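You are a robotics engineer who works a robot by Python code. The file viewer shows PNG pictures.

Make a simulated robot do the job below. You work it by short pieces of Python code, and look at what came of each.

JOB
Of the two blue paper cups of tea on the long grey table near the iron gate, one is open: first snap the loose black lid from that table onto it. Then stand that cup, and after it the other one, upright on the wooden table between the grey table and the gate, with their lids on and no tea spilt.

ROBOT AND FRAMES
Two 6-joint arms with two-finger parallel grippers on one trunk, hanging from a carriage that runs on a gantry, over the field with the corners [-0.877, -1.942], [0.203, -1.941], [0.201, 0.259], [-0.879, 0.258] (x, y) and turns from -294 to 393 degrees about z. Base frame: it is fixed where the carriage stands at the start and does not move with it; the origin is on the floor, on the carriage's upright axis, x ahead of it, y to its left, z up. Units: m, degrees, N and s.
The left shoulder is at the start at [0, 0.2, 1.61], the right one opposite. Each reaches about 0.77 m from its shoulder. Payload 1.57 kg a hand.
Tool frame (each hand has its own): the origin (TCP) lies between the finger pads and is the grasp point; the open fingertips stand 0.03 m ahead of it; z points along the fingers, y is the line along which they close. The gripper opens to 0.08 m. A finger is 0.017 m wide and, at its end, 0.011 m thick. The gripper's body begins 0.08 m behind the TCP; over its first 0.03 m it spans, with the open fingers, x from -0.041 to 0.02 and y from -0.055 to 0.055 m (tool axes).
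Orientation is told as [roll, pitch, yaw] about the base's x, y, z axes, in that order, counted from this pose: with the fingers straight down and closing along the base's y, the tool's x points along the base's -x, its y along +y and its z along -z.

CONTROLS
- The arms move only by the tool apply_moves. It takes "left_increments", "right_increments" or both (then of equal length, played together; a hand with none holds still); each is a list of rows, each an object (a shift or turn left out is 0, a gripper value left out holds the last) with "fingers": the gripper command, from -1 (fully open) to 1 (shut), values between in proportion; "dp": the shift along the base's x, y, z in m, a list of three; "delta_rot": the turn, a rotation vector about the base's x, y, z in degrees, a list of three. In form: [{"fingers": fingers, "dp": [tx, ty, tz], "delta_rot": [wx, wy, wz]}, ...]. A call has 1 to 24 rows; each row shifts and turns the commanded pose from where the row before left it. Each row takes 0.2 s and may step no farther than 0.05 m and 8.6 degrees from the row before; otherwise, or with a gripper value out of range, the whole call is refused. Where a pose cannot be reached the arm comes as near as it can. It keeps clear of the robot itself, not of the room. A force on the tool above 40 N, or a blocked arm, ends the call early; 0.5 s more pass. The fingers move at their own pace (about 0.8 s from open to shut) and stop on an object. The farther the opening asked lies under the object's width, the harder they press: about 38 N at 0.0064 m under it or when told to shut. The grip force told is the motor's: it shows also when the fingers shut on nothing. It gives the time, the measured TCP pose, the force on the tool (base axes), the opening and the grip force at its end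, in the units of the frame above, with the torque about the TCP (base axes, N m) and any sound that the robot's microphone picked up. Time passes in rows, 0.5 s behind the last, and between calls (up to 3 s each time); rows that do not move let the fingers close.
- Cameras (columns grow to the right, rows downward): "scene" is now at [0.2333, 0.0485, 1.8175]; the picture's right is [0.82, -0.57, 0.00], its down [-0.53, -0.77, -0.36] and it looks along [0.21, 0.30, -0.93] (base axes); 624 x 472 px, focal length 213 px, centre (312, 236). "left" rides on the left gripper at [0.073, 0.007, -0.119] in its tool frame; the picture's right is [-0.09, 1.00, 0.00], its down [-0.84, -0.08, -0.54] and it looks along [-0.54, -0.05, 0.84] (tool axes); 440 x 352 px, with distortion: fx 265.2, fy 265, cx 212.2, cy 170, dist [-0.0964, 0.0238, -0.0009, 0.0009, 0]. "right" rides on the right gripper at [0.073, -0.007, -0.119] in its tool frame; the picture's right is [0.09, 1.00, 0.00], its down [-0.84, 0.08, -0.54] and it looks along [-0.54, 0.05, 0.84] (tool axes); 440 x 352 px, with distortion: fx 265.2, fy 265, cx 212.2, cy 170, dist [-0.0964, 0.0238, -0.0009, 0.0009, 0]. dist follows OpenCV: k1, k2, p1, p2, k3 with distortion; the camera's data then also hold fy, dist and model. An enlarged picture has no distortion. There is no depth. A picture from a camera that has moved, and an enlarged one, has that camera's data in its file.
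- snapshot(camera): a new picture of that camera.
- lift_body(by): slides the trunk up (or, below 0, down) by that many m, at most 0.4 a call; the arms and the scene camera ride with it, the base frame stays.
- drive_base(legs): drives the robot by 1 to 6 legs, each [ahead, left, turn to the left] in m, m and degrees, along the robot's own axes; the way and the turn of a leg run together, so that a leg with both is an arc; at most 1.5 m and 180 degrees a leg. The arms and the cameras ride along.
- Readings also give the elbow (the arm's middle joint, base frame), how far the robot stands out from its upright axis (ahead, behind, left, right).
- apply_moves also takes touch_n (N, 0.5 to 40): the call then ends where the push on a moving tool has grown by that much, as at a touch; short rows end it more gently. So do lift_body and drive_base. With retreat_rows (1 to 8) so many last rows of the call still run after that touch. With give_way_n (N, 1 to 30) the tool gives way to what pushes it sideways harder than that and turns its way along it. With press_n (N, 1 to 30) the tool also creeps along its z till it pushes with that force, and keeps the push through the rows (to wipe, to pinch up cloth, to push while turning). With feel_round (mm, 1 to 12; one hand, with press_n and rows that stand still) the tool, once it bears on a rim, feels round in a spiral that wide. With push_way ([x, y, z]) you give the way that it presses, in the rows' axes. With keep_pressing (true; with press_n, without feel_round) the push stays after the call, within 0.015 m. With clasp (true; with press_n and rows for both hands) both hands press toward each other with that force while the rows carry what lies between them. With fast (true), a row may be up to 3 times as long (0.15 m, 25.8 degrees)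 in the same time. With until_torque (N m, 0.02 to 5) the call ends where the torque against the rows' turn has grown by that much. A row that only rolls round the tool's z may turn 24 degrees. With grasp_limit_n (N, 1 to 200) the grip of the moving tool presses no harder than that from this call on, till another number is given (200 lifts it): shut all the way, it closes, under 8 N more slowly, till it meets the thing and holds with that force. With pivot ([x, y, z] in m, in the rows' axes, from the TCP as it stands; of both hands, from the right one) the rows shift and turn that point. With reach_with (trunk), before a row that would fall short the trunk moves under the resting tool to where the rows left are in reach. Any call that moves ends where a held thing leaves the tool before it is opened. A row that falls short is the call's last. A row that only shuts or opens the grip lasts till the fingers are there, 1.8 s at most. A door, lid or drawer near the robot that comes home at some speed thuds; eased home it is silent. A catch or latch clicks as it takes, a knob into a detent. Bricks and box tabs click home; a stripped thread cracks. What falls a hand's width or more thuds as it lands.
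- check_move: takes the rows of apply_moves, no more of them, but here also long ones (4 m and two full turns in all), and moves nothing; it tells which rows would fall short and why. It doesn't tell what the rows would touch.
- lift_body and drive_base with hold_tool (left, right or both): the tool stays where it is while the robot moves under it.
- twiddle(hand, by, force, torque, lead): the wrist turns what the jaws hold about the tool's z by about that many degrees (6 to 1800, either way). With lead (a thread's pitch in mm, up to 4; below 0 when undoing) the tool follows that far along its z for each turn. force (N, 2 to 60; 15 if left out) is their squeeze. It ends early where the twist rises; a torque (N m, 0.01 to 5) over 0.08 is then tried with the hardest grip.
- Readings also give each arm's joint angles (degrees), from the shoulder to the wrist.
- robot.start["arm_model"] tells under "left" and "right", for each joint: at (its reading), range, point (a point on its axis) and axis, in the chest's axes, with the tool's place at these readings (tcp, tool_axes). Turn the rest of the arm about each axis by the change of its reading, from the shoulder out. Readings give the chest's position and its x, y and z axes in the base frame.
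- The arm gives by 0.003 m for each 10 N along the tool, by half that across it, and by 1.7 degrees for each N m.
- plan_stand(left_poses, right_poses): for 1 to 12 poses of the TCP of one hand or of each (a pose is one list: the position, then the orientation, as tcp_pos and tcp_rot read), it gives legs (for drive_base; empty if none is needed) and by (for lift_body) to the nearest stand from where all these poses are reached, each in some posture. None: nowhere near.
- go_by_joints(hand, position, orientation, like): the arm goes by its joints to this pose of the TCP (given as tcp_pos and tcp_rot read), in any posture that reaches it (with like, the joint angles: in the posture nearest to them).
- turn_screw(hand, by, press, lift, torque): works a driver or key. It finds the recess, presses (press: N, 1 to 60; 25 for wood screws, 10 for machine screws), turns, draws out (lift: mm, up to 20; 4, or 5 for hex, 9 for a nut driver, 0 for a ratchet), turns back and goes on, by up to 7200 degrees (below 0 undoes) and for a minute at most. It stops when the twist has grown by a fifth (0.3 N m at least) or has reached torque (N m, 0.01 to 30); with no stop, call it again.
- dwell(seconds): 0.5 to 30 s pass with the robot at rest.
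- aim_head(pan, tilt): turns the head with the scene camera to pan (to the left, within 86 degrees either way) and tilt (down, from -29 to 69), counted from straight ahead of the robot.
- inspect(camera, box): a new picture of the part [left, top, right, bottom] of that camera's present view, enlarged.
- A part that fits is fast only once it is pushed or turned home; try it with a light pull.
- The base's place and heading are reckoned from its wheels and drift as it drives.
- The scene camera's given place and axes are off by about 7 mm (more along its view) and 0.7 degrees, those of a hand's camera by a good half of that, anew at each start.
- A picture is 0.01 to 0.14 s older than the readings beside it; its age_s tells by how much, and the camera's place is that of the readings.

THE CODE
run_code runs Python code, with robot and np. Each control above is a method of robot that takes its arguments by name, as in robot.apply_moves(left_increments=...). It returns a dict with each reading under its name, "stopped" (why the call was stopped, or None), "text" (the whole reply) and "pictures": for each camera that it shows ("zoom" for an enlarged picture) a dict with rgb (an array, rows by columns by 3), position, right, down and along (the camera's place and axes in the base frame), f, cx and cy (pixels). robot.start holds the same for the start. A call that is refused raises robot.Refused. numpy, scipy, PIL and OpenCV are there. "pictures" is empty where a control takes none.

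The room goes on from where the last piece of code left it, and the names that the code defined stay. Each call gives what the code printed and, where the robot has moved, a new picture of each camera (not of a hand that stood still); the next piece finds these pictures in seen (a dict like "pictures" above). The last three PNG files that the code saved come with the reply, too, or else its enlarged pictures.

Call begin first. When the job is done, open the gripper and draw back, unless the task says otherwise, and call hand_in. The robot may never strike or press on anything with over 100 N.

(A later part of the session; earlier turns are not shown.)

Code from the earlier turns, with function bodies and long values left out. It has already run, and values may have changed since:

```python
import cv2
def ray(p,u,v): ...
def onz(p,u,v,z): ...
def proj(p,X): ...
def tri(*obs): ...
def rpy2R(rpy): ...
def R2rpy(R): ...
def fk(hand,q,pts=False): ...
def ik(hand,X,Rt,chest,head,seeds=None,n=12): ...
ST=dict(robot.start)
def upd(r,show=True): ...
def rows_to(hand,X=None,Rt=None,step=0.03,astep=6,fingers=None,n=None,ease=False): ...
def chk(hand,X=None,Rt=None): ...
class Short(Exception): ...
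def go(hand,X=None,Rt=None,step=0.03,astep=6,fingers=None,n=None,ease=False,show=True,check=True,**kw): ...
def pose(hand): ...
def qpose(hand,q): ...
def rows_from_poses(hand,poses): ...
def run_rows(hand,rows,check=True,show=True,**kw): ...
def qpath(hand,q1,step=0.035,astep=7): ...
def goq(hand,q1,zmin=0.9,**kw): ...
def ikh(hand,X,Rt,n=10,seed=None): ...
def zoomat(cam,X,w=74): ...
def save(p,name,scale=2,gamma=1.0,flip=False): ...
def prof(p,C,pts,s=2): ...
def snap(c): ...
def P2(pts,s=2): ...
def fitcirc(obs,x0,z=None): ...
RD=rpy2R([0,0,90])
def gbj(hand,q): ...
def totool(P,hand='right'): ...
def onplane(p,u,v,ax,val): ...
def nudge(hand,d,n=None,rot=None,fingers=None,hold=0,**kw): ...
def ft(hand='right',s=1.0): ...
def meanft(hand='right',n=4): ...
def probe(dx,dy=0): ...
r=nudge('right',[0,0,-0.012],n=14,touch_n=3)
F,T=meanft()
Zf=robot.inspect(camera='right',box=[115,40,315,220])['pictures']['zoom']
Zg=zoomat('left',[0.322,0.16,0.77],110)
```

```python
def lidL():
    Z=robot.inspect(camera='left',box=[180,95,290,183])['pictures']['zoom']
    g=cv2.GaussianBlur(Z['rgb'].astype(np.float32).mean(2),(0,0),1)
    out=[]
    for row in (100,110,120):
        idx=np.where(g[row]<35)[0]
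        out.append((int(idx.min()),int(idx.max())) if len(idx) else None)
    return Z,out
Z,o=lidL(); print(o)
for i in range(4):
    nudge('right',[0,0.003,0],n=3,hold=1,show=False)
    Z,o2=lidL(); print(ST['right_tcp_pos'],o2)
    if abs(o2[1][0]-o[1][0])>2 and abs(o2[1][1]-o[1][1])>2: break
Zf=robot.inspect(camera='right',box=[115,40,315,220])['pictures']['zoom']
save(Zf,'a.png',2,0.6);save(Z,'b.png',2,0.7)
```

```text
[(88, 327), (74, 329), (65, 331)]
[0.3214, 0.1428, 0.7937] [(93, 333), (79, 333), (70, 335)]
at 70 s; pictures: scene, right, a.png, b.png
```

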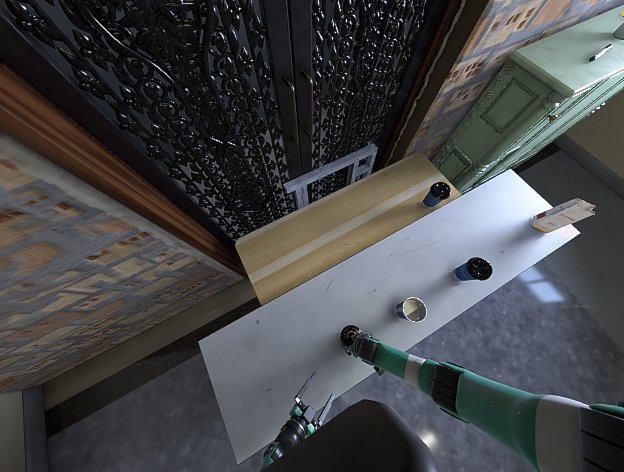

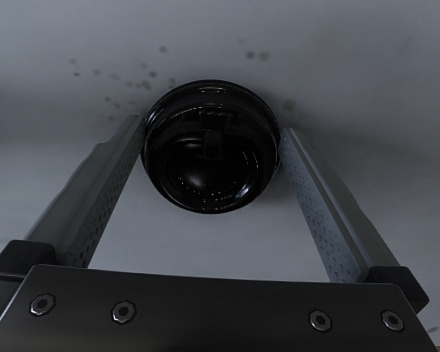

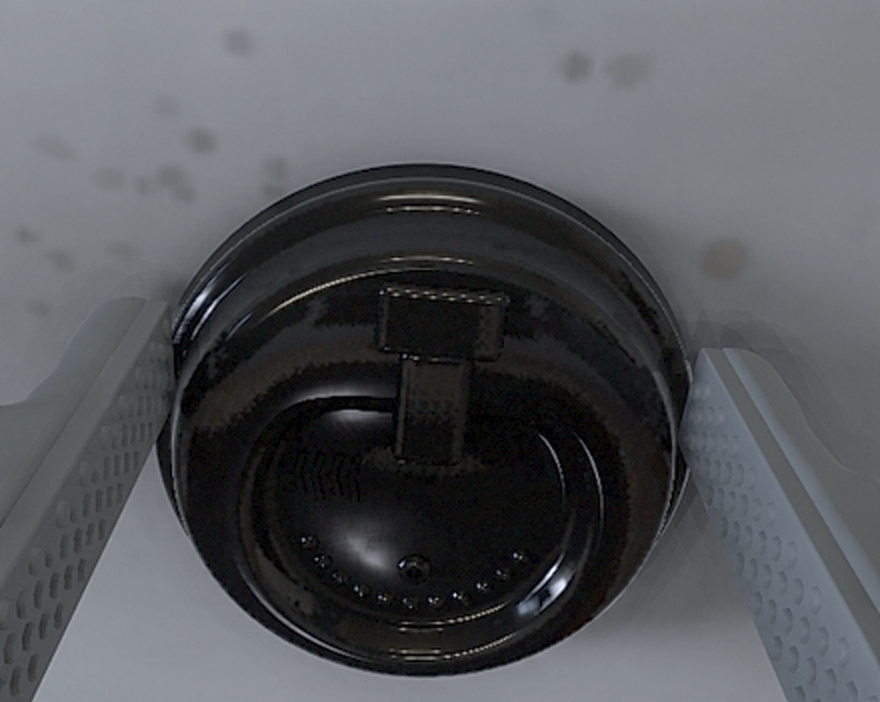

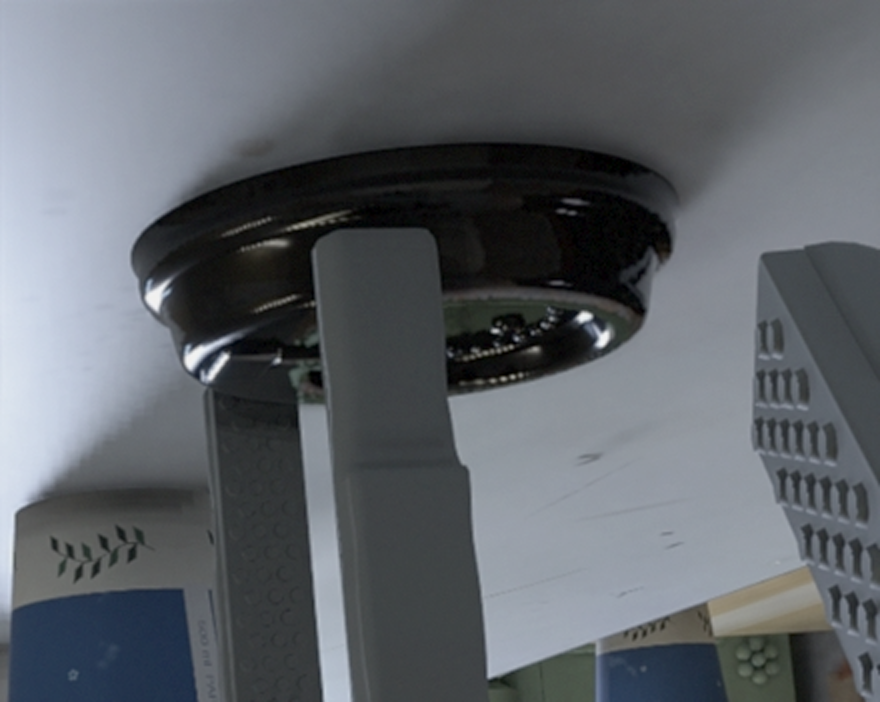

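```python
nudge('right',[0,-0.0025,0],n=2,hold=1,show=False)
r=upd(robot.apply_moves(right_increments=[{'fingers':1}]+[{'dp':[0,0,0]}]*4,grasp_limit_n=6))
Z,o=lidL(); print(o)
Zf=robot.inspect(camera='right',box=[115,60,315,240])['pictures']['zoom']
save(Zf,'a.png',2,0.6);save(Z,'b.png',2,0.7)
```

```text
stopped: None
left [0.1205, 0.0834, 0.8384] [0.4, -50.0, 15.1] F [0.5, 0.2, -0.6] T [0.02, -0.01, 0.03] w 0.0801 0.0 q [-72.5, -16.1, 0.0, 27.0, -3.6, 39.1, 0.5]
right [0.3219, 0.1397, 0.7946] [0.1, 0.0, 90.2] F [-0.2, 0.1, -0.3] T [0.0, -0.01, -0.01] w 0.0769 6.6 q [-39.5, -10.4, 0.0, 51.7, 0.1, -41.2, 40.6]
base [0.1933, 0.0563, 91.3] chest [0.1938, 0.0539, 1.5217] {}
[(96, 334), (81, 334), (72, 337)]
at 72 s; pictures: scene, right, a.png, b.png
```

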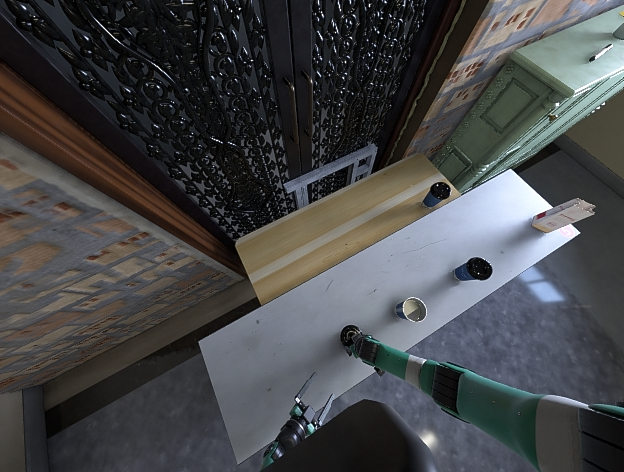

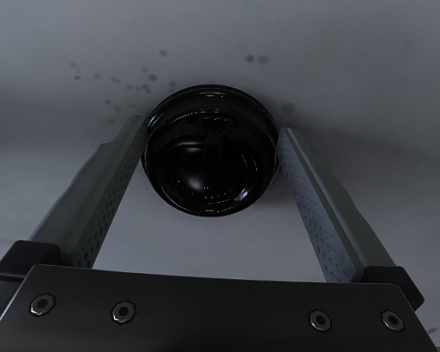

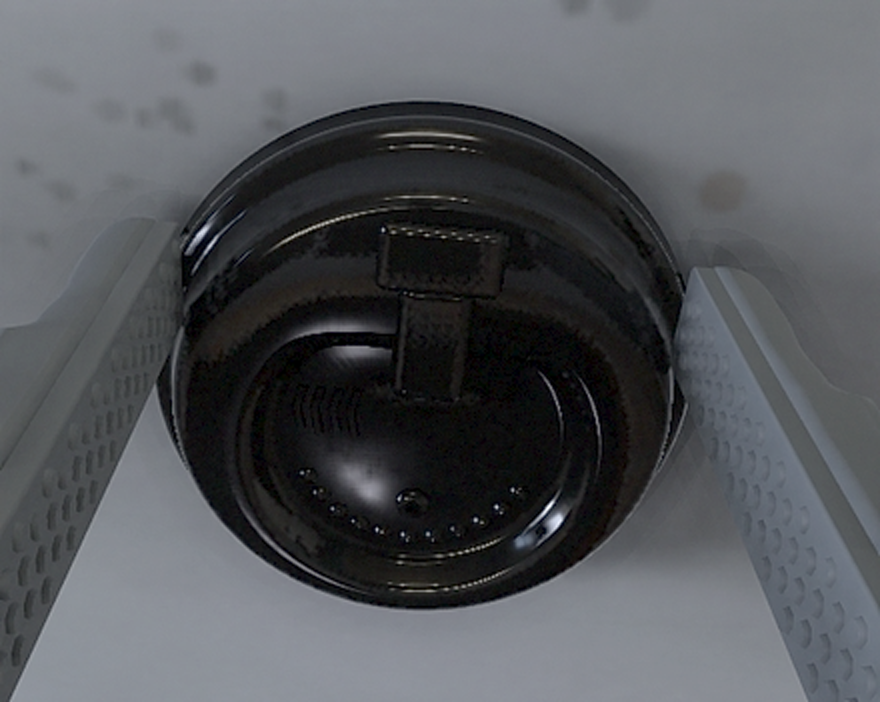

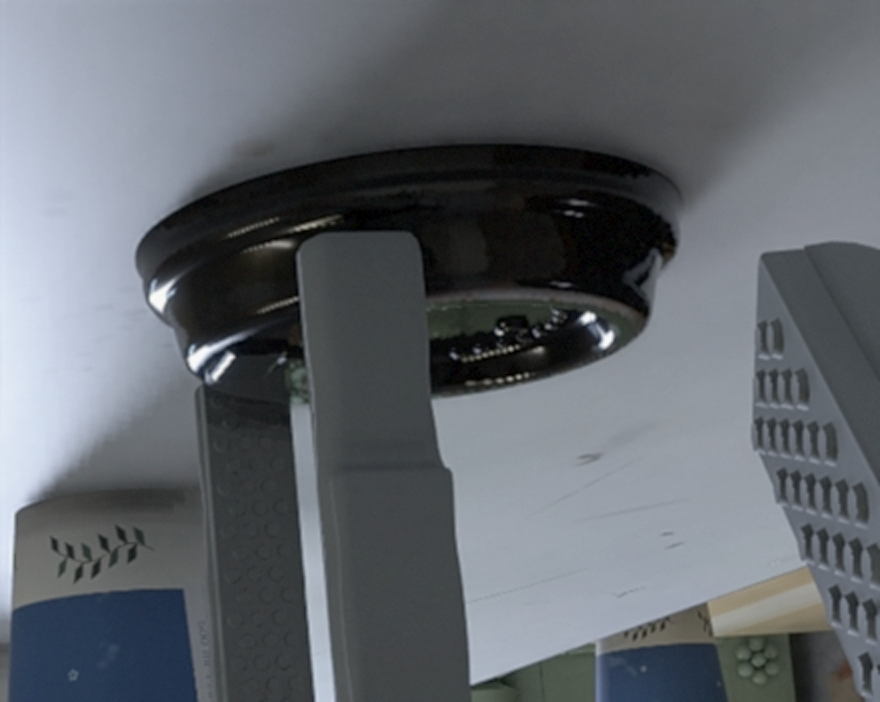

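```python
ZG0=Zf; LG0=Z; PG0=pose('right')
r=nudge('right',[0,0,0.015],n=10,hold=2)
r=ft(s=2)
Z,o=lidL(); print(o)
Zf=robot.inspect(camera='right',box=[115,60,315,240])['pictures']['zoom']
save(Zf,'a.png',2,0.6);save(Z,'b.png',2,0.7)
```

```text
stopped: None
left [0.1205, 0.0834, 0.8384] [0.4, -50.0, 15.1] F [0.4, 0.2, -1.0] T [0.02, 0.0, 0.01] w 0.0801 0.2 q [-72.5, -16.1, 0.0, 27.0, -3.6, 39.1, 0.5]
right [0.3204, 0.1389, 0.8079] [0.1, 0.0, 90.2] F [-0.5, 0.6, -0.5] T [-0.01, -0.02, 0.02] w 0.0769 7.4 q [-39.6, -13.7, 0.0, 60.1, 0.1, -46.4, 40.6]
base [0.1933, 0.0563, 91.3] chest [0.1938, 0.0539, 1.5217] {}
right [0.3205, 0.1389, 0.8079] [0.1, 0.0, 90.2] F [0.0, 0.7, -1.0] T [0.0, -0.01, -0.02] w 0.0769 7.1
[(206, 283), (187, 223), (183, 306)]
at 77 s; pictures: scene, right, a.png, b.png
```

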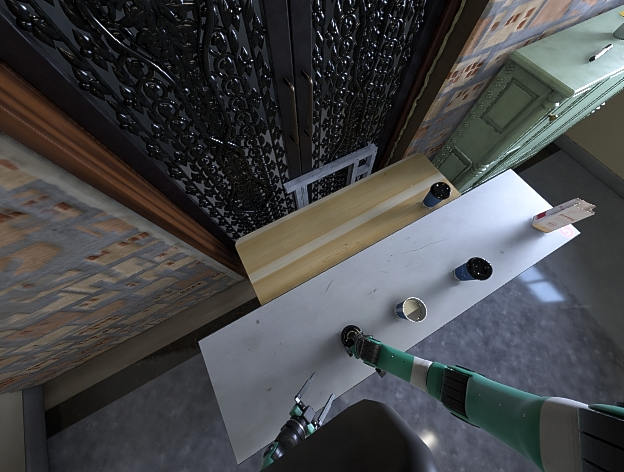

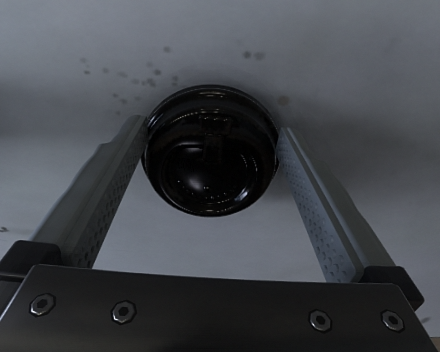

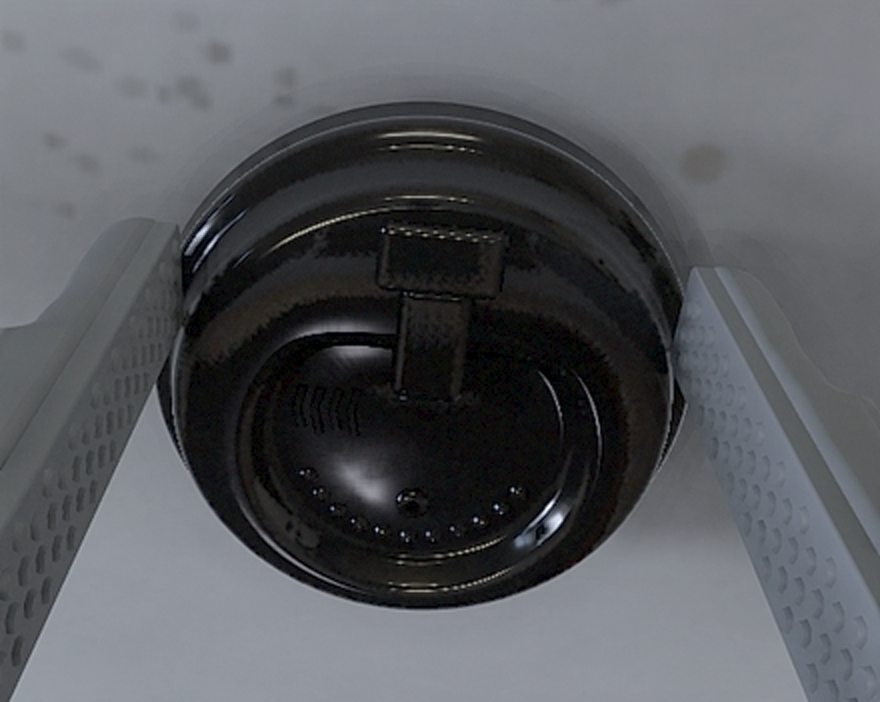

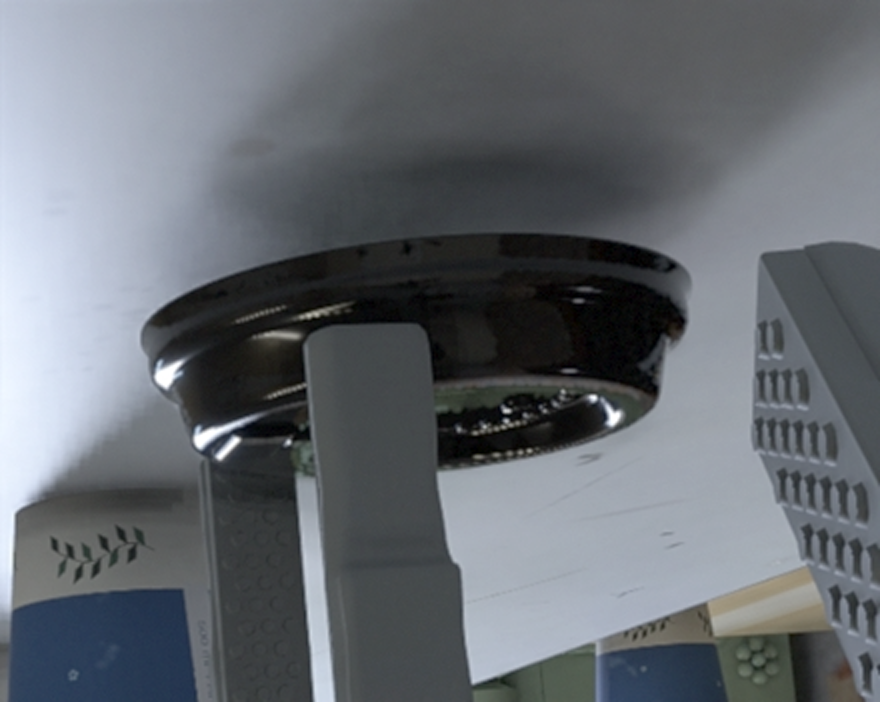

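```python
r=upd(robot.lift_body(by=0.11))
r=go('right',[0.33,0.16,0.953],RD,step=0.006)
r=go('right',[0.40,0.18,0.953],RD,step=0.008,show=False)
r=go('right',[0.46,0.135,0.953],RD,step=0.008)
```

```text
stopped: the held thing left the tool; the commanded pose is now the measured one
left [0.1208, 0.0827, 0.9293] [0.3, -49.7, 15.1] F [-0.4, 0.2, 0.2] T [0.04, 0.02, 0.0] w 0.0801 0.0 q [-72.5, -19.4, 0.0, 34.4, -4.0, 34.9, 1.0]
right [0.3198, 0.1374, 0.9001] [0.2, 0.1, 90.2] F [-0.3, -0.3, 0.2] T [0.03, 0.0, 0.01] w 0.066 0.0 q [-39.7, -15.0, 0.0, 63.6, 0.1, -48.5, 40.7]
base [0.1933, 0.0562, 91.3] chest [0.1916, 0.0528, 1.6077] {}
Traceback (most recent call last):
  File "code29", line 3, in <module>
    r=go('right',[0.33,0.16,0.953],RD,step=0.006)
  File "code7", line 8, in go
    if 'every row' not in t: raise Short(t)
                             ^^^^^^^^^^^^^^
Short: right hand would fall short: row 1, 2 (row 1: joint 5 at its end (1 is at the shoulder); short by 0.006 m and 0.0 degrees; no clear posture reaches the last pose from here; it does with the tool turned by [11.0, 11.0, 0.0] degrees about the base axes; with reach_with the robot looks for a place from which the rows are in reach)
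at 79 s; pictures: scene, right, left
```

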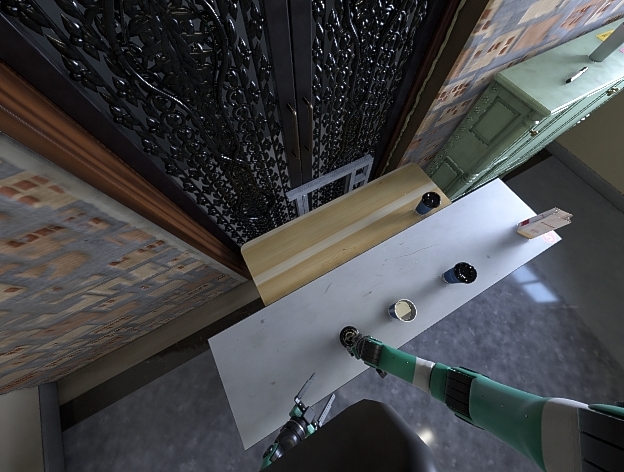

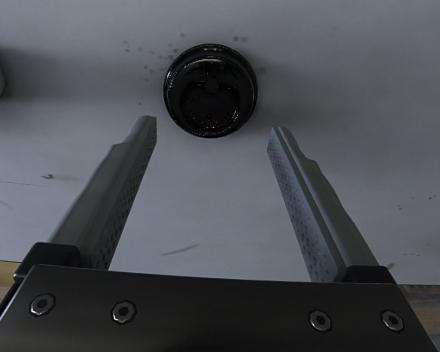

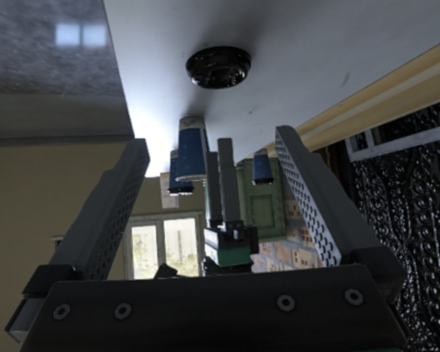

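```python
print(r['text'])
Ze=robot.inspect(camera='right',box=[145,35,280,147])['pictures']['zoom']
save(Ze,'a.png',2,0.6)
Zg=zoomat('left',[0.322,0.16,0.76],110); save(Zg,'b.png',2,0.7)
```

```text
time_s: 78.8
left_tcp_pos: [0.1208, 0.0827, 0.9293]
left_tcp_rot: [0.3, -49.7, 15.1]
left_wrist_force: [-0.4, 0.2, 0.2]
left_ft_torque: [0.04, 0.02, 0.0]
left_width: 0.0801
left_grip_force: 0.0
left_joint angles: [-72.5, -19.4, 0.0, 34.4, -4.0, 34.9, 1.0]
left_elbow: [-0.074, 0.0271, 1.3115]
right_tcp_pos: [0.3198, 0.1374, 0.9001]
right_tcp_rot: [0.2, 0.1, 90.2]
right_wrist_force: [-0.3, -0.3, 0.2]
right_ft_torque: [0.03, 0.0, 0.01]
right_width: 0.066
right_grip_force: 0.0
right_joint angles: [-39.7, -15.0, 0.0, 63.6, 0.1, -48.5, 40.7]
right_elbow: [0.4216, 0.022, 1.3064]
trunk travel left (down, up): [-0.606, 0.03]
robot x, y, heading: [0.1933, 0.0562, 91.3]
stands out: [0.29, 0.111, 0.331, 0.301]
chest position: [0.1916, 0.0528, 1.6077]
chest axes: [[-0.0227, 0.9997, -0.0005], [-0.9997, -0.0227, 0.0006], [0.0006, 0.0005, 1.0]]
head pan, tilt: [-30.0, 68.8]
stopped: the held thing left the tool; the commanded pose is now the measured one
at 81 s; pictures: a.png, b.png
```

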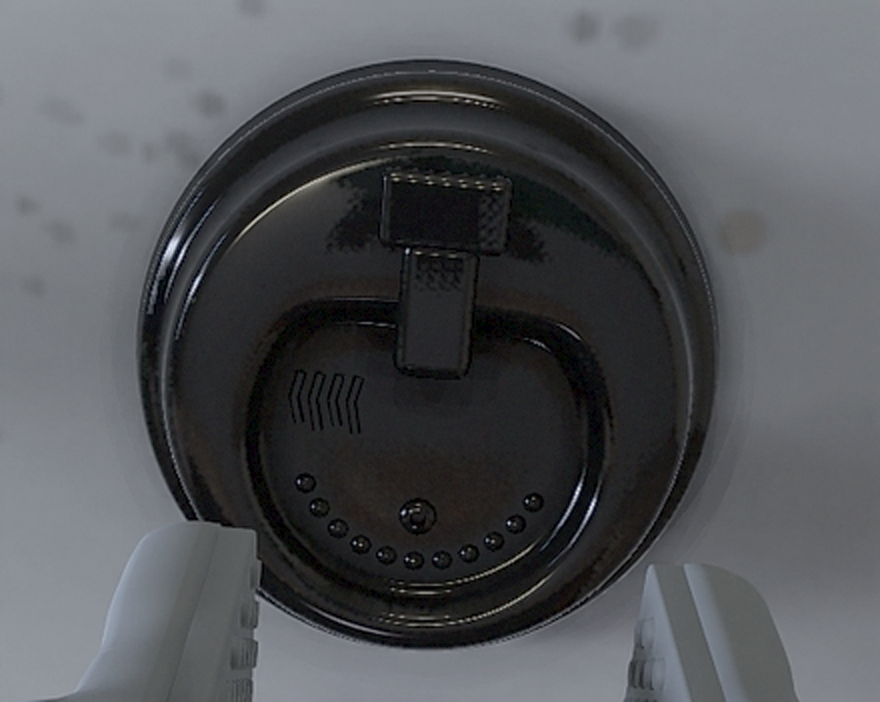

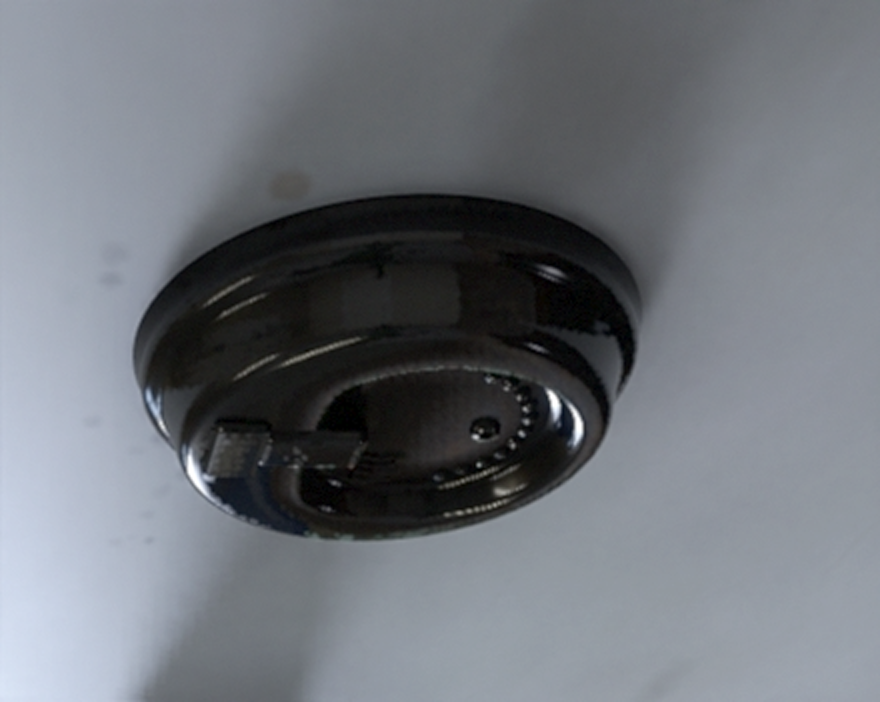

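```python
be=P2([(137,360),(153,255),(212,157),(300,88),(425,60),(545,85),(645,160),(703,260),(719,355)])
c,_=fitcirc([(Ze,be)],[0.32,0.158,0.047,0.75],0.7496); print(c,_)
LID=np.array([c[0]+0.0003,c[1]+0.0035]); print(LID)
print([onz(Ze,*p,0.777).round(4) for p in P2([(245,430),(610,450),(350,297),(520,312),(410,615),(430,378)])])
upd(robot.apply_moves(right_increments=[{'fingers':1}]+[{'dp':[0,0,0]}]*4,grasp_limit_n=10),False)
r=upd(robot.lift_body(by=-0.075))
r=go('right',[LID[0],LID[1]+0.014,0.812],RD,step=0.008)
r=nudge('right',[0,0,-0.022],n=20,touch_n=3)
Zg=zoomat('left',[0.322,0.16,0.76],110); save(Zg,'b.png',2,0.7)
```

```text
[0.3246 0.1488 0.0489] 0.0002
[0.3249 0.1523]
[array([0.3525, 0.151 , 0.777 ]), array([0.2959, 0.1487, 0.777 ]), array([0.3377, 0.1294, 0.777 ]), array([0.3125, 0.1292, 0.777 ]), array([0.3245, 0.1796, 0.777 ]), array([0.3248, 0.1402, 0.777 ])]
stopped: None
left [0.1206, 0.0838, 0.8572] [0.5, -49.9, 15.3] F [-0.7, -0.3, -0.1] T [0.04, 0.02, 0.03] w 0.0801 0.1 q [-72.5, -20.6, 0.0, 36.9, -4.1, 33.6, 1.1]
right [0.3216, 0.14, 0.8267] [0.1, 0.0, 90.2] F [0.6, 0.1, -0.3] T [0.01, 0.0, 0.04] w 0.0009 0.1 q [-39.6, -15.2, 0.0, 64.1, 0.1, -48.9, 40.7]
base [0.1933, 0.0563, 91.3] chest [0.1939, 0.0549, 1.5333] {}
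stopped: None
left [0.1208, 0.0838, 0.8571] [0.5, -49.9, 15.3] F [0.2, -0.3, 0.0] T [0.01, -0.04, -0.01] w 0.0801 0.1 q [-72.5, -20.4, 0.0, 36.6, -4.1, 33.8, 1.1]
right [0.3257, 0.1674, 0.8107] [0.1, 0.1, 90.2] F [-0.7, 0.4, -0.3] T [0.05, 0.02, 0.02] w 0.0009 0.1 q [-30.5, -8.7, 0.0, 52.8, 0.1, -44.1, 31.5]
base [0.1933, 0.0563, 91.3] chest [0.1939, 0.0548, 1.5335] {}
stopped: stopped in row 12 (right hand): the force on the tool changed by as much as was asked; the commanded pose now lies on the row's line, as far along as the tool got
left [0.1208, 0.0839, 0.857] [0.5, -49.9, 15.3] F [0.3, 0.1, -0.8] T [0.01, 0.0, 0.06] w 0.0801 0.1 q [-72.5, -20.4, 0.0, 36.6, -4.1, 33.8, 1.1]
right [0.3252, 0.1658, 0.8002] [0.1, 0.0, 90.2] F [-0.5, -0.1, 0.6] T [-0.01, 0.01, 0.01] w 0.0009 0.0 q [-30.5, -6.0, 0.0, 46.1, 0.0, -40.0, 31.6]
base [0.1933, 0.0563, 91.3] chest [0.1938, 0.0549, 1.5334] {}
at 90 s; pictures: scene, right, left, b.png
```

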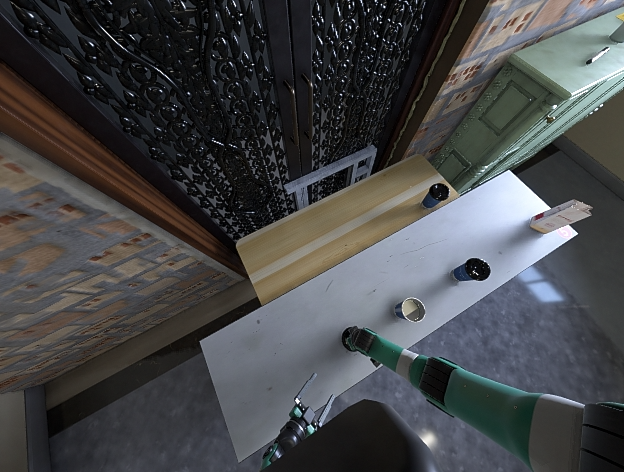

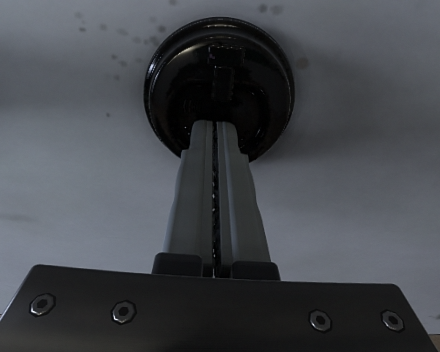

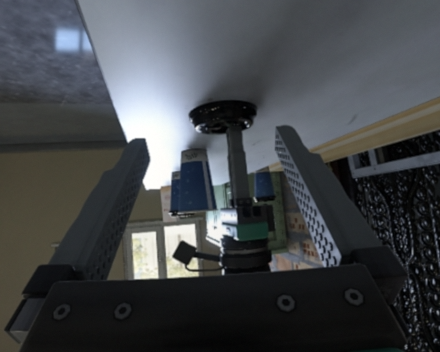

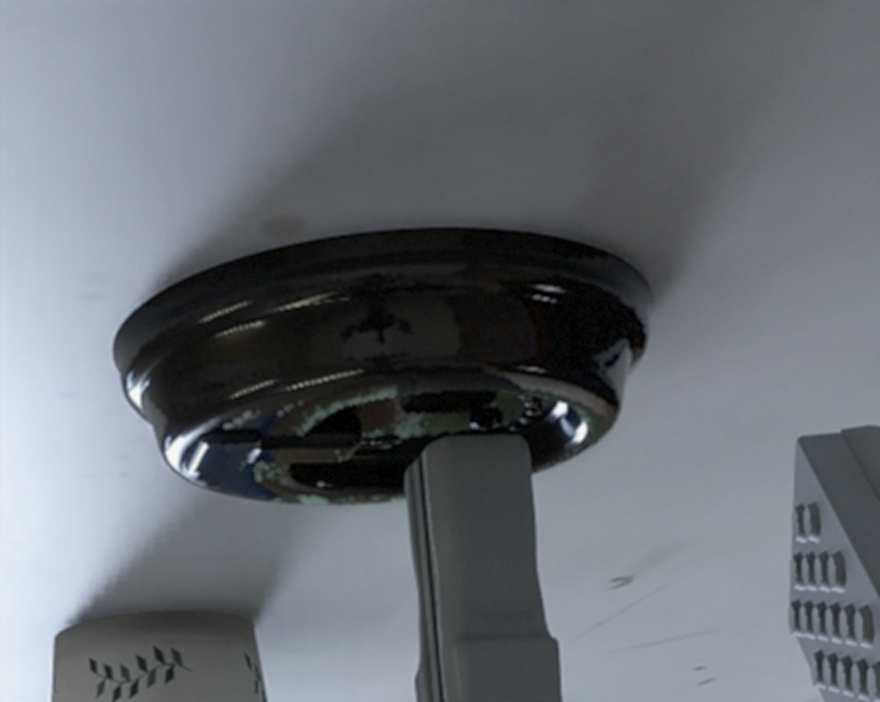

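```python
nudge('right',[0,0,0.012],n=3,show=False)
def grip(hand,f,n=4,**kw):
    r=upd(robot.apply_moves(**{hand+'_increments':[{'fingers':f}]+[{'dp':[0,0,0]}]*n},**kw),False)
    print(hand,'z',ST[hand+'_tcp_pos'],'w',ST[hand+'_width'],ST[hand+'_grip_force'],r['stopped']); return r
grip('right',-1)
r=go('right',[LID[0],LID[1]-0.0225,0.812],RD,step=0.008)
r=nudge('right',[0,0,-0.014],n=10,touch_n=3,hold=1)
Zf=robot.inspect(camera='right',box=[115,60,315,240])['pictures']['zoom']
Zg=zoomat('left',[0.322,0.15,0.76],110); save(Zf,'a.png',2,0.6); save(Zg,'b.png',2,0.7)
```

```text
right z [0.327, 0.1673, 0.8118] w 0.0797 0.1 None
stopped: None
left [0.1208, 0.0838, 0.8571] [0.5, -49.9, 15.3] F [-0.5, -0.4, 0.6] T [-0.01, -0.05, 0.02] w 0.0801 0.1 q [-72.5, -20.4, 0.0, 36.5, -4.1, 33.8, 1.1]
right [0.3237, 0.1296, 0.8118] [-0.2, 0.0, 89.7] F [-0.3, -0.4, -0.4] T [0.0, 0.04, 0.03] w 0.0797 0.1 q [-43.0, -13.8, 0.0, 57.7, -0.2, -44.0, 44.7]
base [0.1933, 0.0563, 91.3] chest [0.1938, 0.0549, 1.5335] {}
stopped: None
left [0.1207, 0.0839, 0.857] [0.5, -49.9, 15.3] F [0.1, 0.3, 0.4] T [-0.01, -0.05, 0.01] w 0.0801 0.0 q [-72.5, -20.4, 0.0, 36.5, -4.1, 33.8, 1.1]
right [0.3233, 0.1286, 0.798] [-0.1, 0.1, 89.7] F [0.3, 0.0, -0.4] T [0.01, -0.01, 0.0] w 0.0797 0.0 q [-43.4, -10.2, 0.0, 48.6, -0.1, -38.5, 45.0]
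base [0.1933, 0.0563, 91.3] chest [0.1938, 0.0549, 1.5335] {}
at 97 s; pictures: scene, right, a.png, b.png
```

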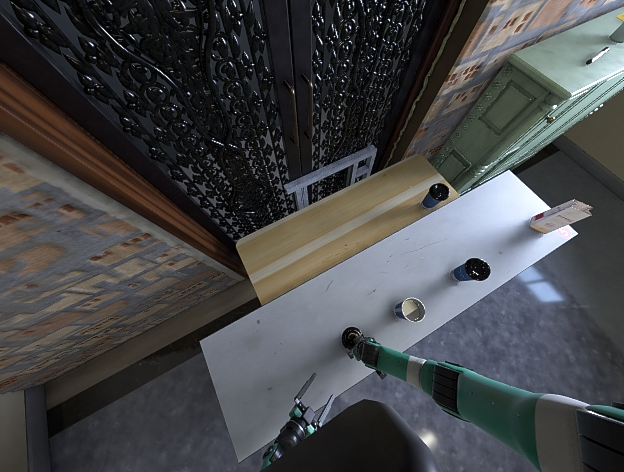

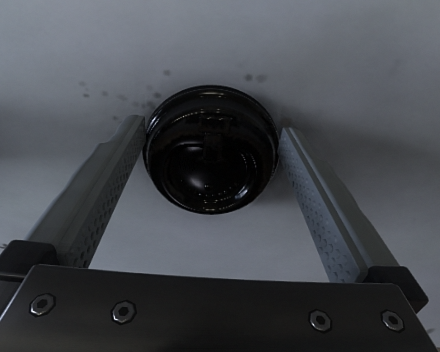

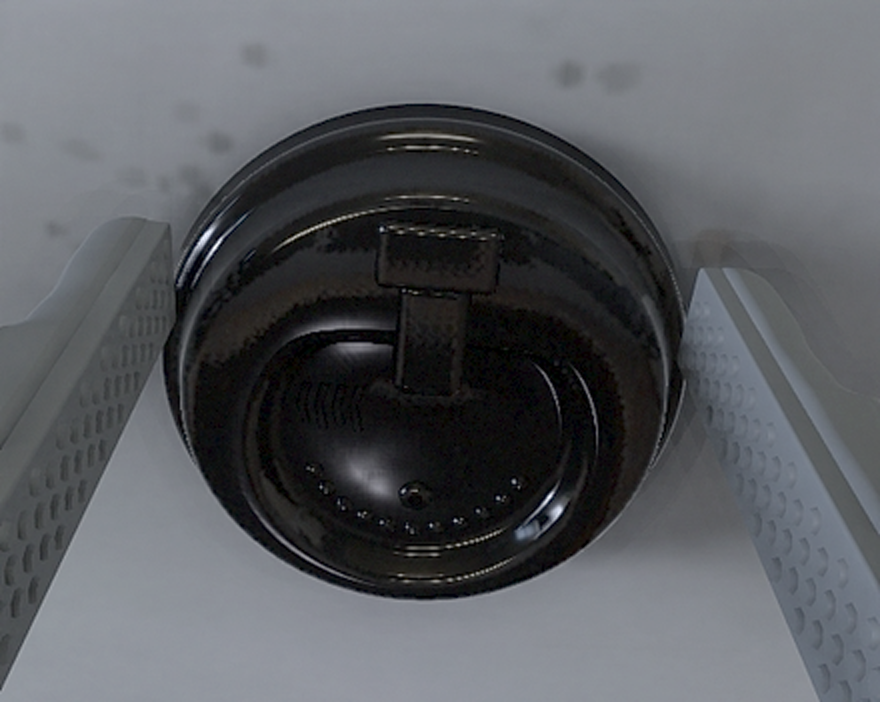

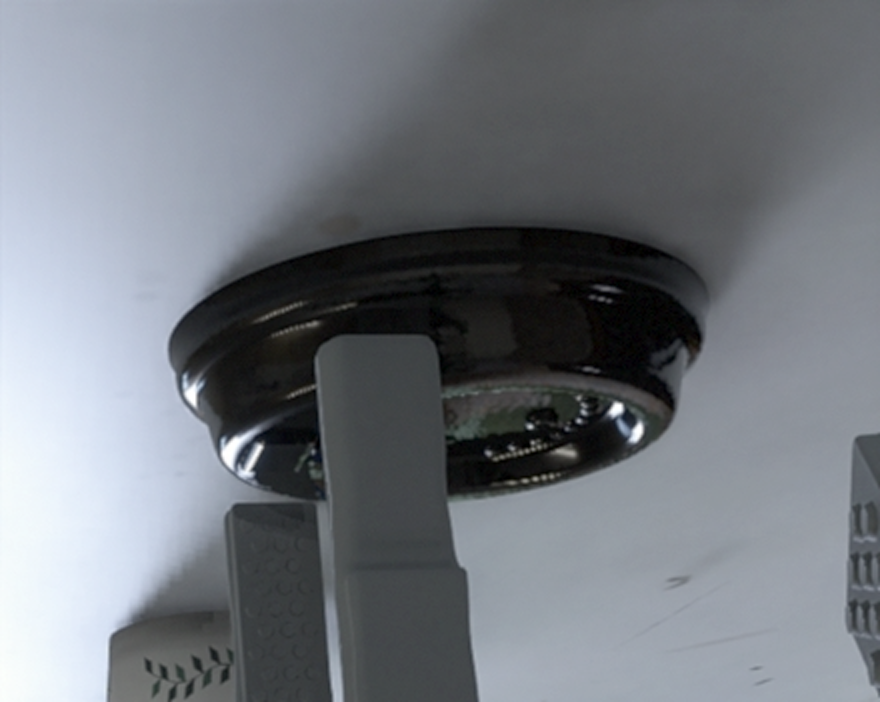

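```python
grip('right',1,grasp_limit_n=5)
grip('right',-1,grasp_limit_n=20)
r=nudge('right',[0,0,-0.014],n=16,touch_n=2.5,hold=1)
F,T=meanft(); print(F,T)
Zf=robot.inspect(camera='right',box=[115,60,315,240])['pictures']['zoom']
Zg=zoomat('left',[0.322,0.15,0.76],110); save(Zf,'a.png',2,0.6); save(Zg,'b.png',2,0.7)
```

```text
right z [0.3233, 0.1286, 0.7979] w 0.0734 4.2 None
right z [0.3233, 0.1287, 0.798] w 0.08 0.1 None
stopped: stopped in row 13 (right hand): the force on the tool changed by as much as was asked; the commanded pose now lies on the row's line, as far along as the tool got
left [0.1208, 0.0839, 0.857] [0.5, -49.9, 15.3] F [0.5, 0.0, 0.1] T [0.02, 0.01, 0.01] w 0.0801 0.0 q [-72.5, -20.4, 0.0, 36.6, -4.1, 33.8, 1.1]
right [0.3238, 0.1279, 0.7892] [0.0, 0.0, 89.7] F [-0.8, -0.3, 0.6] T [0.01, 0.03, 0.0] w 0.08 0.1 q [-43.3, -7.4, 0.0, 41.7, 0.0, -34.3, 44.8]
base [0.1933, 0.0563, 91.3] chest [0.1938, 0.0549, 1.5334] {}
[0.205  0.1225 0.4425] [0.0175 0.015  0.0125]
at 105 s; pictures: scene, right, a.png, b.png
```

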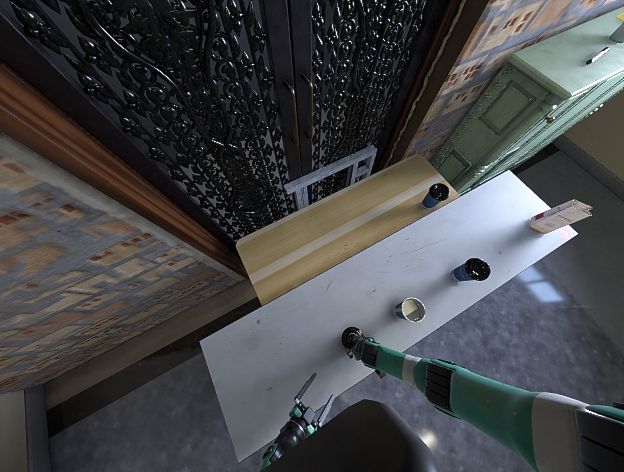

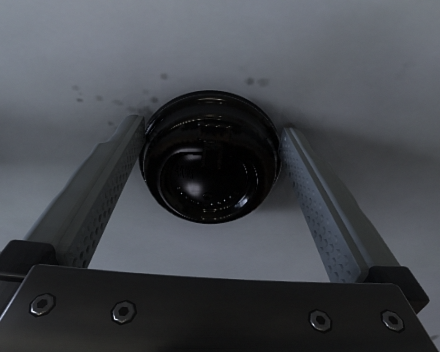

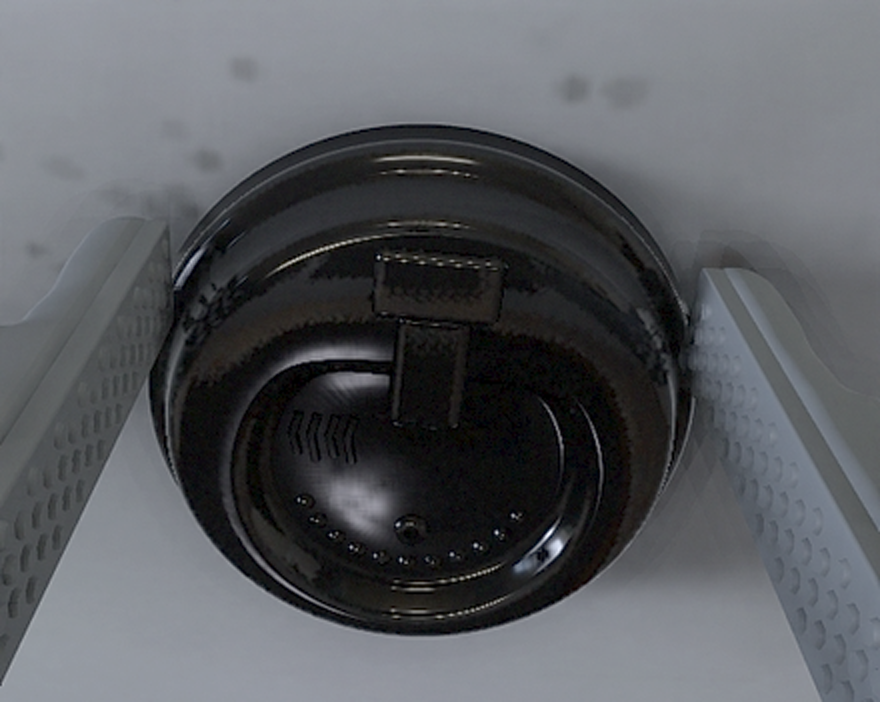

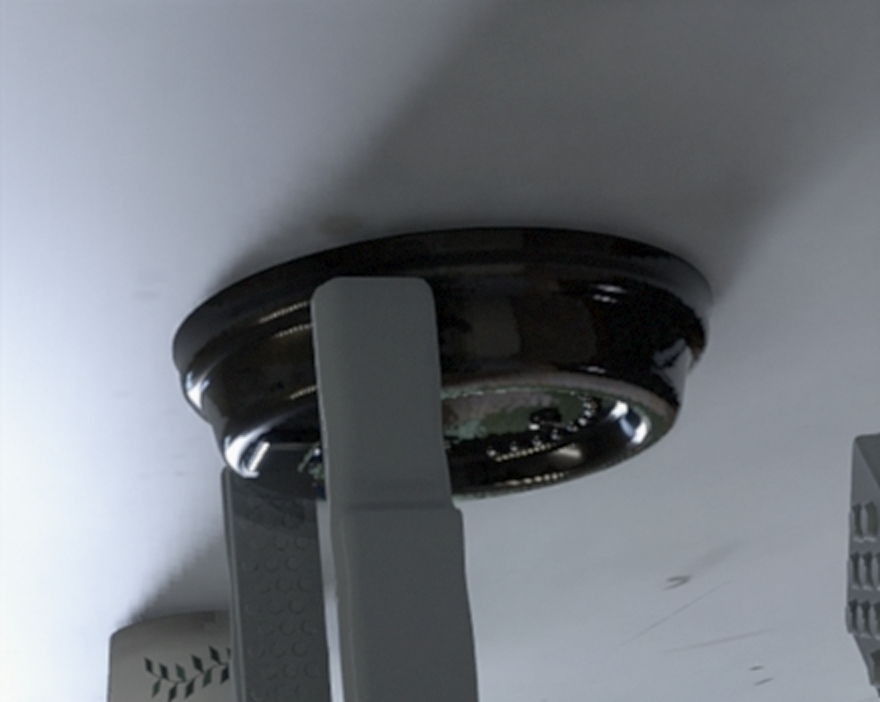

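```python
nudge('right',[0,0,0.0005],n=1,hold=1)
grip('right',1,grasp_limit_n=5)
Zf=robot.inspect(camera='right',box=[115,60,315,240])['pictures']['zoom']
Zg=zoomat('left',[0.322,0.15,0.76],110); save(Zf,'a.png',2,0.6); save(Zg,'b.png',2,0.7)
```

```text
stopped: None
left [0.1208, 0.0839, 0.8571] [0.5, -49.9, 15.3] F [-0.1, 0.4, -0.8] T [-0.03, 0.02, 0.01] w 0.0801 0.1 q [-72.5, -20.4, 0.0, 36.5, -4.1, 33.8, 1.1]
right [0.3236, 0.1279, 0.7893] [-0.1, -0.1, 89.6] F [0.4, -0.4, 0.3] T [0.01, 0.02, -0.01] w 0.08 0.0 q [-43.5, -7.4, 0.0, 41.7, 0.0, -34.3, 45.1]
base [0.1933, 0.0563, 91.3] chest [0.1938, 0.0549, 1.5335] {}
right z [0.3235, 0.128, 0.7893] w 0.0769 4.2 None
at 107 s; pictures: scene, right, a.png, b.png
```

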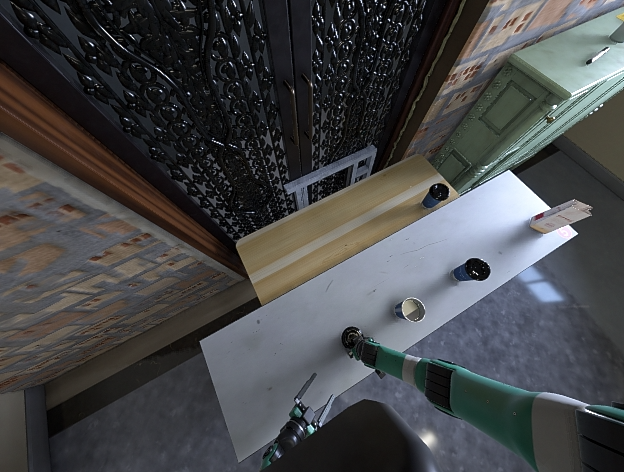

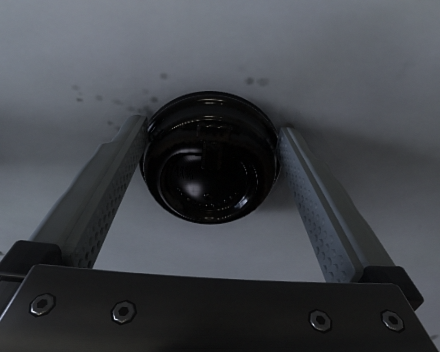

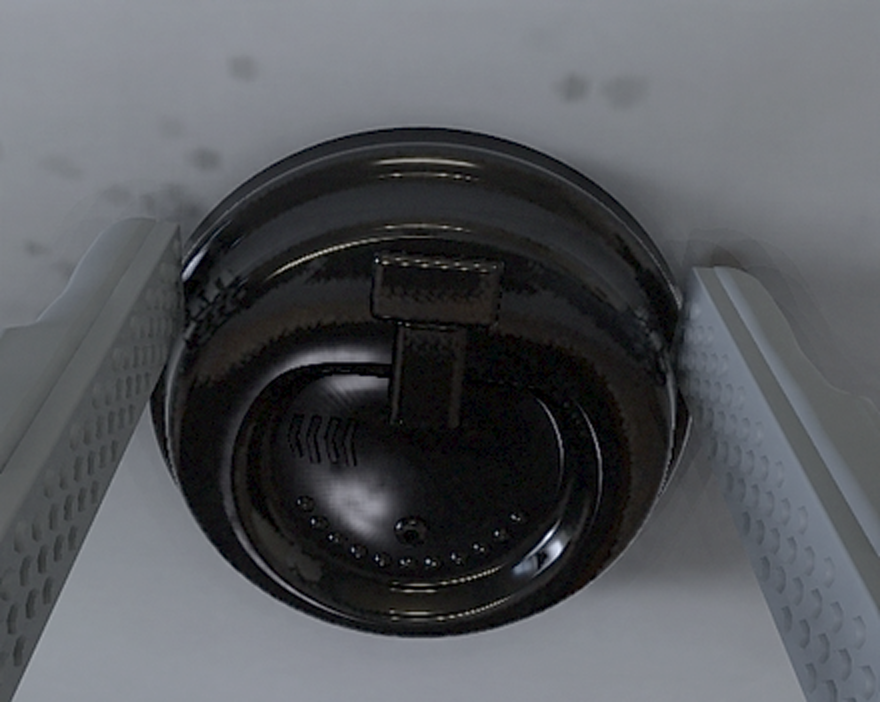

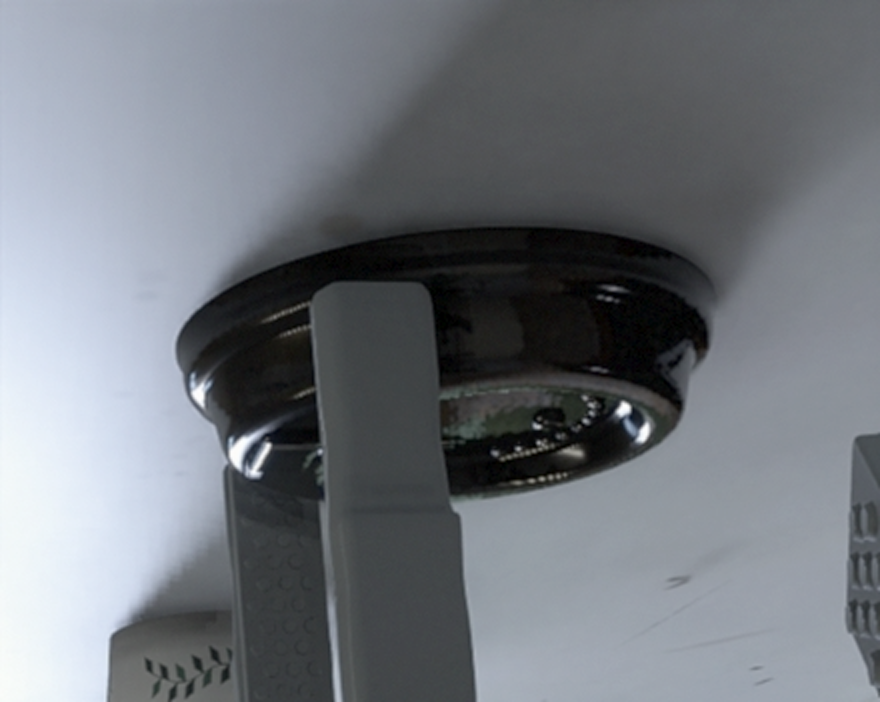

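```python
grip('right',-1,grasp_limit_n=20)
nudge('right',[0,0,0.002],n=2,show=False)
nudge('right',[0,0.0025,0],n=3,hold=1,show=False)
r=nudge('right',[0,0,-0.005],n=10,touch_n=2.5,hold=1)
grip('right',1,grasp_limit_n=7.5)
F,T=meanft(n=2); print(F,T)
def rz(): return robot.inspect(camera='right',box=[115,60,315,240])['pictures']['zoom']
ZG0=rz(); PG0=pose('right')
def shift(Z,Z0=None):
    Z0=ZG0 if Z0 is None else Z0
    out=[]
    for (x0,y0,x1,y1) in [(175,118,260,165),(140,235,270,290)]:
        a=cv2.GaussianBlur(Z0['rgb'].astype(np.float32).mean(2)**.5,(0,0),1); b=cv2.GaussianBlur(Z['rgb'].astype(np.float32).mean(2)**.5,(0,0),1)
        m=cv2.matchTemplate(b[y0-20:y1+20,x0-20:x1+20],a[y0:y1,x0:x1],cv2.TM_CCOEFF_NORMED)
        _,mx,_,l=cv2.minMaxLoc(m); out.append((l[0]-20,l[1]-20,round(mx,2)))
    return out
r=nudge('right',[0,0,0.006],n=8,hold=2); print(shift(rz()))
ft(s=3); Zf=rz(); print(shift(Zf))
Zg=zoomat('left',[0.322,0.15,0.76],110); save(Zf,'a.png',2,0.6); save(Zg,'b.png',2,0.7)
```

```text
right z [0.3235, 0.128, 0.7893] w 0.0799 0.1 None
stopped: stopped in row 7 (right hand): the force on the tool changed by as much as was asked; the commanded pose now lies on the row's line, as far along as the tool got
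left [0.1208, 0.0839, 0.857] [0.5, -49.9, 15.3] F [0.4, -0.5, 0.4] T [0.02, 0.0, -0.02] w 0.0801 0.0 q [-72.5, -20.4, 0.0, 36.5, -4.1, 33.8, 1.1]
right [0.325, 0.1307, 0.7894] [0.0, -0.1, 89.6] F [1.4, -0.2, 0.2] T [0.0, -0.02, 0.04] w 0.0799 0.1 q [-42.2, -7.1, 0.0, 41.4, 0.0, -34.3, 43.7]
base [0.1933, 0.0563, 91.3] chest [0.1938, 0.0549, 1.5334] {}
right z [0.325, 0.1307, 0.7894] w 0.0784 6.2 None
[-0.5    0.045  0.315] [ 0.     0.    -0.005]
stopped: None
left [0.1208, 0.0838, 0.8571] [0.5, -49.9, 15.3] F [-0.3, -0.1, -0.2] T [-0.04, 0.03, -0.01] w 0.0801 0.1 q [-72.5, -20.4, 0.0, 36.5, -4.1, 33.8, 1.1]
right [0.3224, 0.1313, 0.7956] [0.0, 0.0, 89.7] F [0.5, -1.0, -0.2] T [0.0, 0.0, 0.02] w 0.0784 6.0 q [-42.7, -9.4, 0.0, 47.1, 0.0, -37.7, 44.2]
base [0.1933, 0.0563, 91.3] chest [0.1938, 0.0549, 1.5335] {}
[(0, 0, 0.98), (0, 0, 1.0)]
right [0.3223, 0.1314, 0.7956] [0.0, -0.1, 89.7] F [0.2, 0.4, -0.6] T [0.0, 0.0, 0.03] w 0.0784 6.4
[(0, 0, 0.97), (0, 0, 1.0)]
at 120 s; pictures: scene, right, a.png, b.png
```

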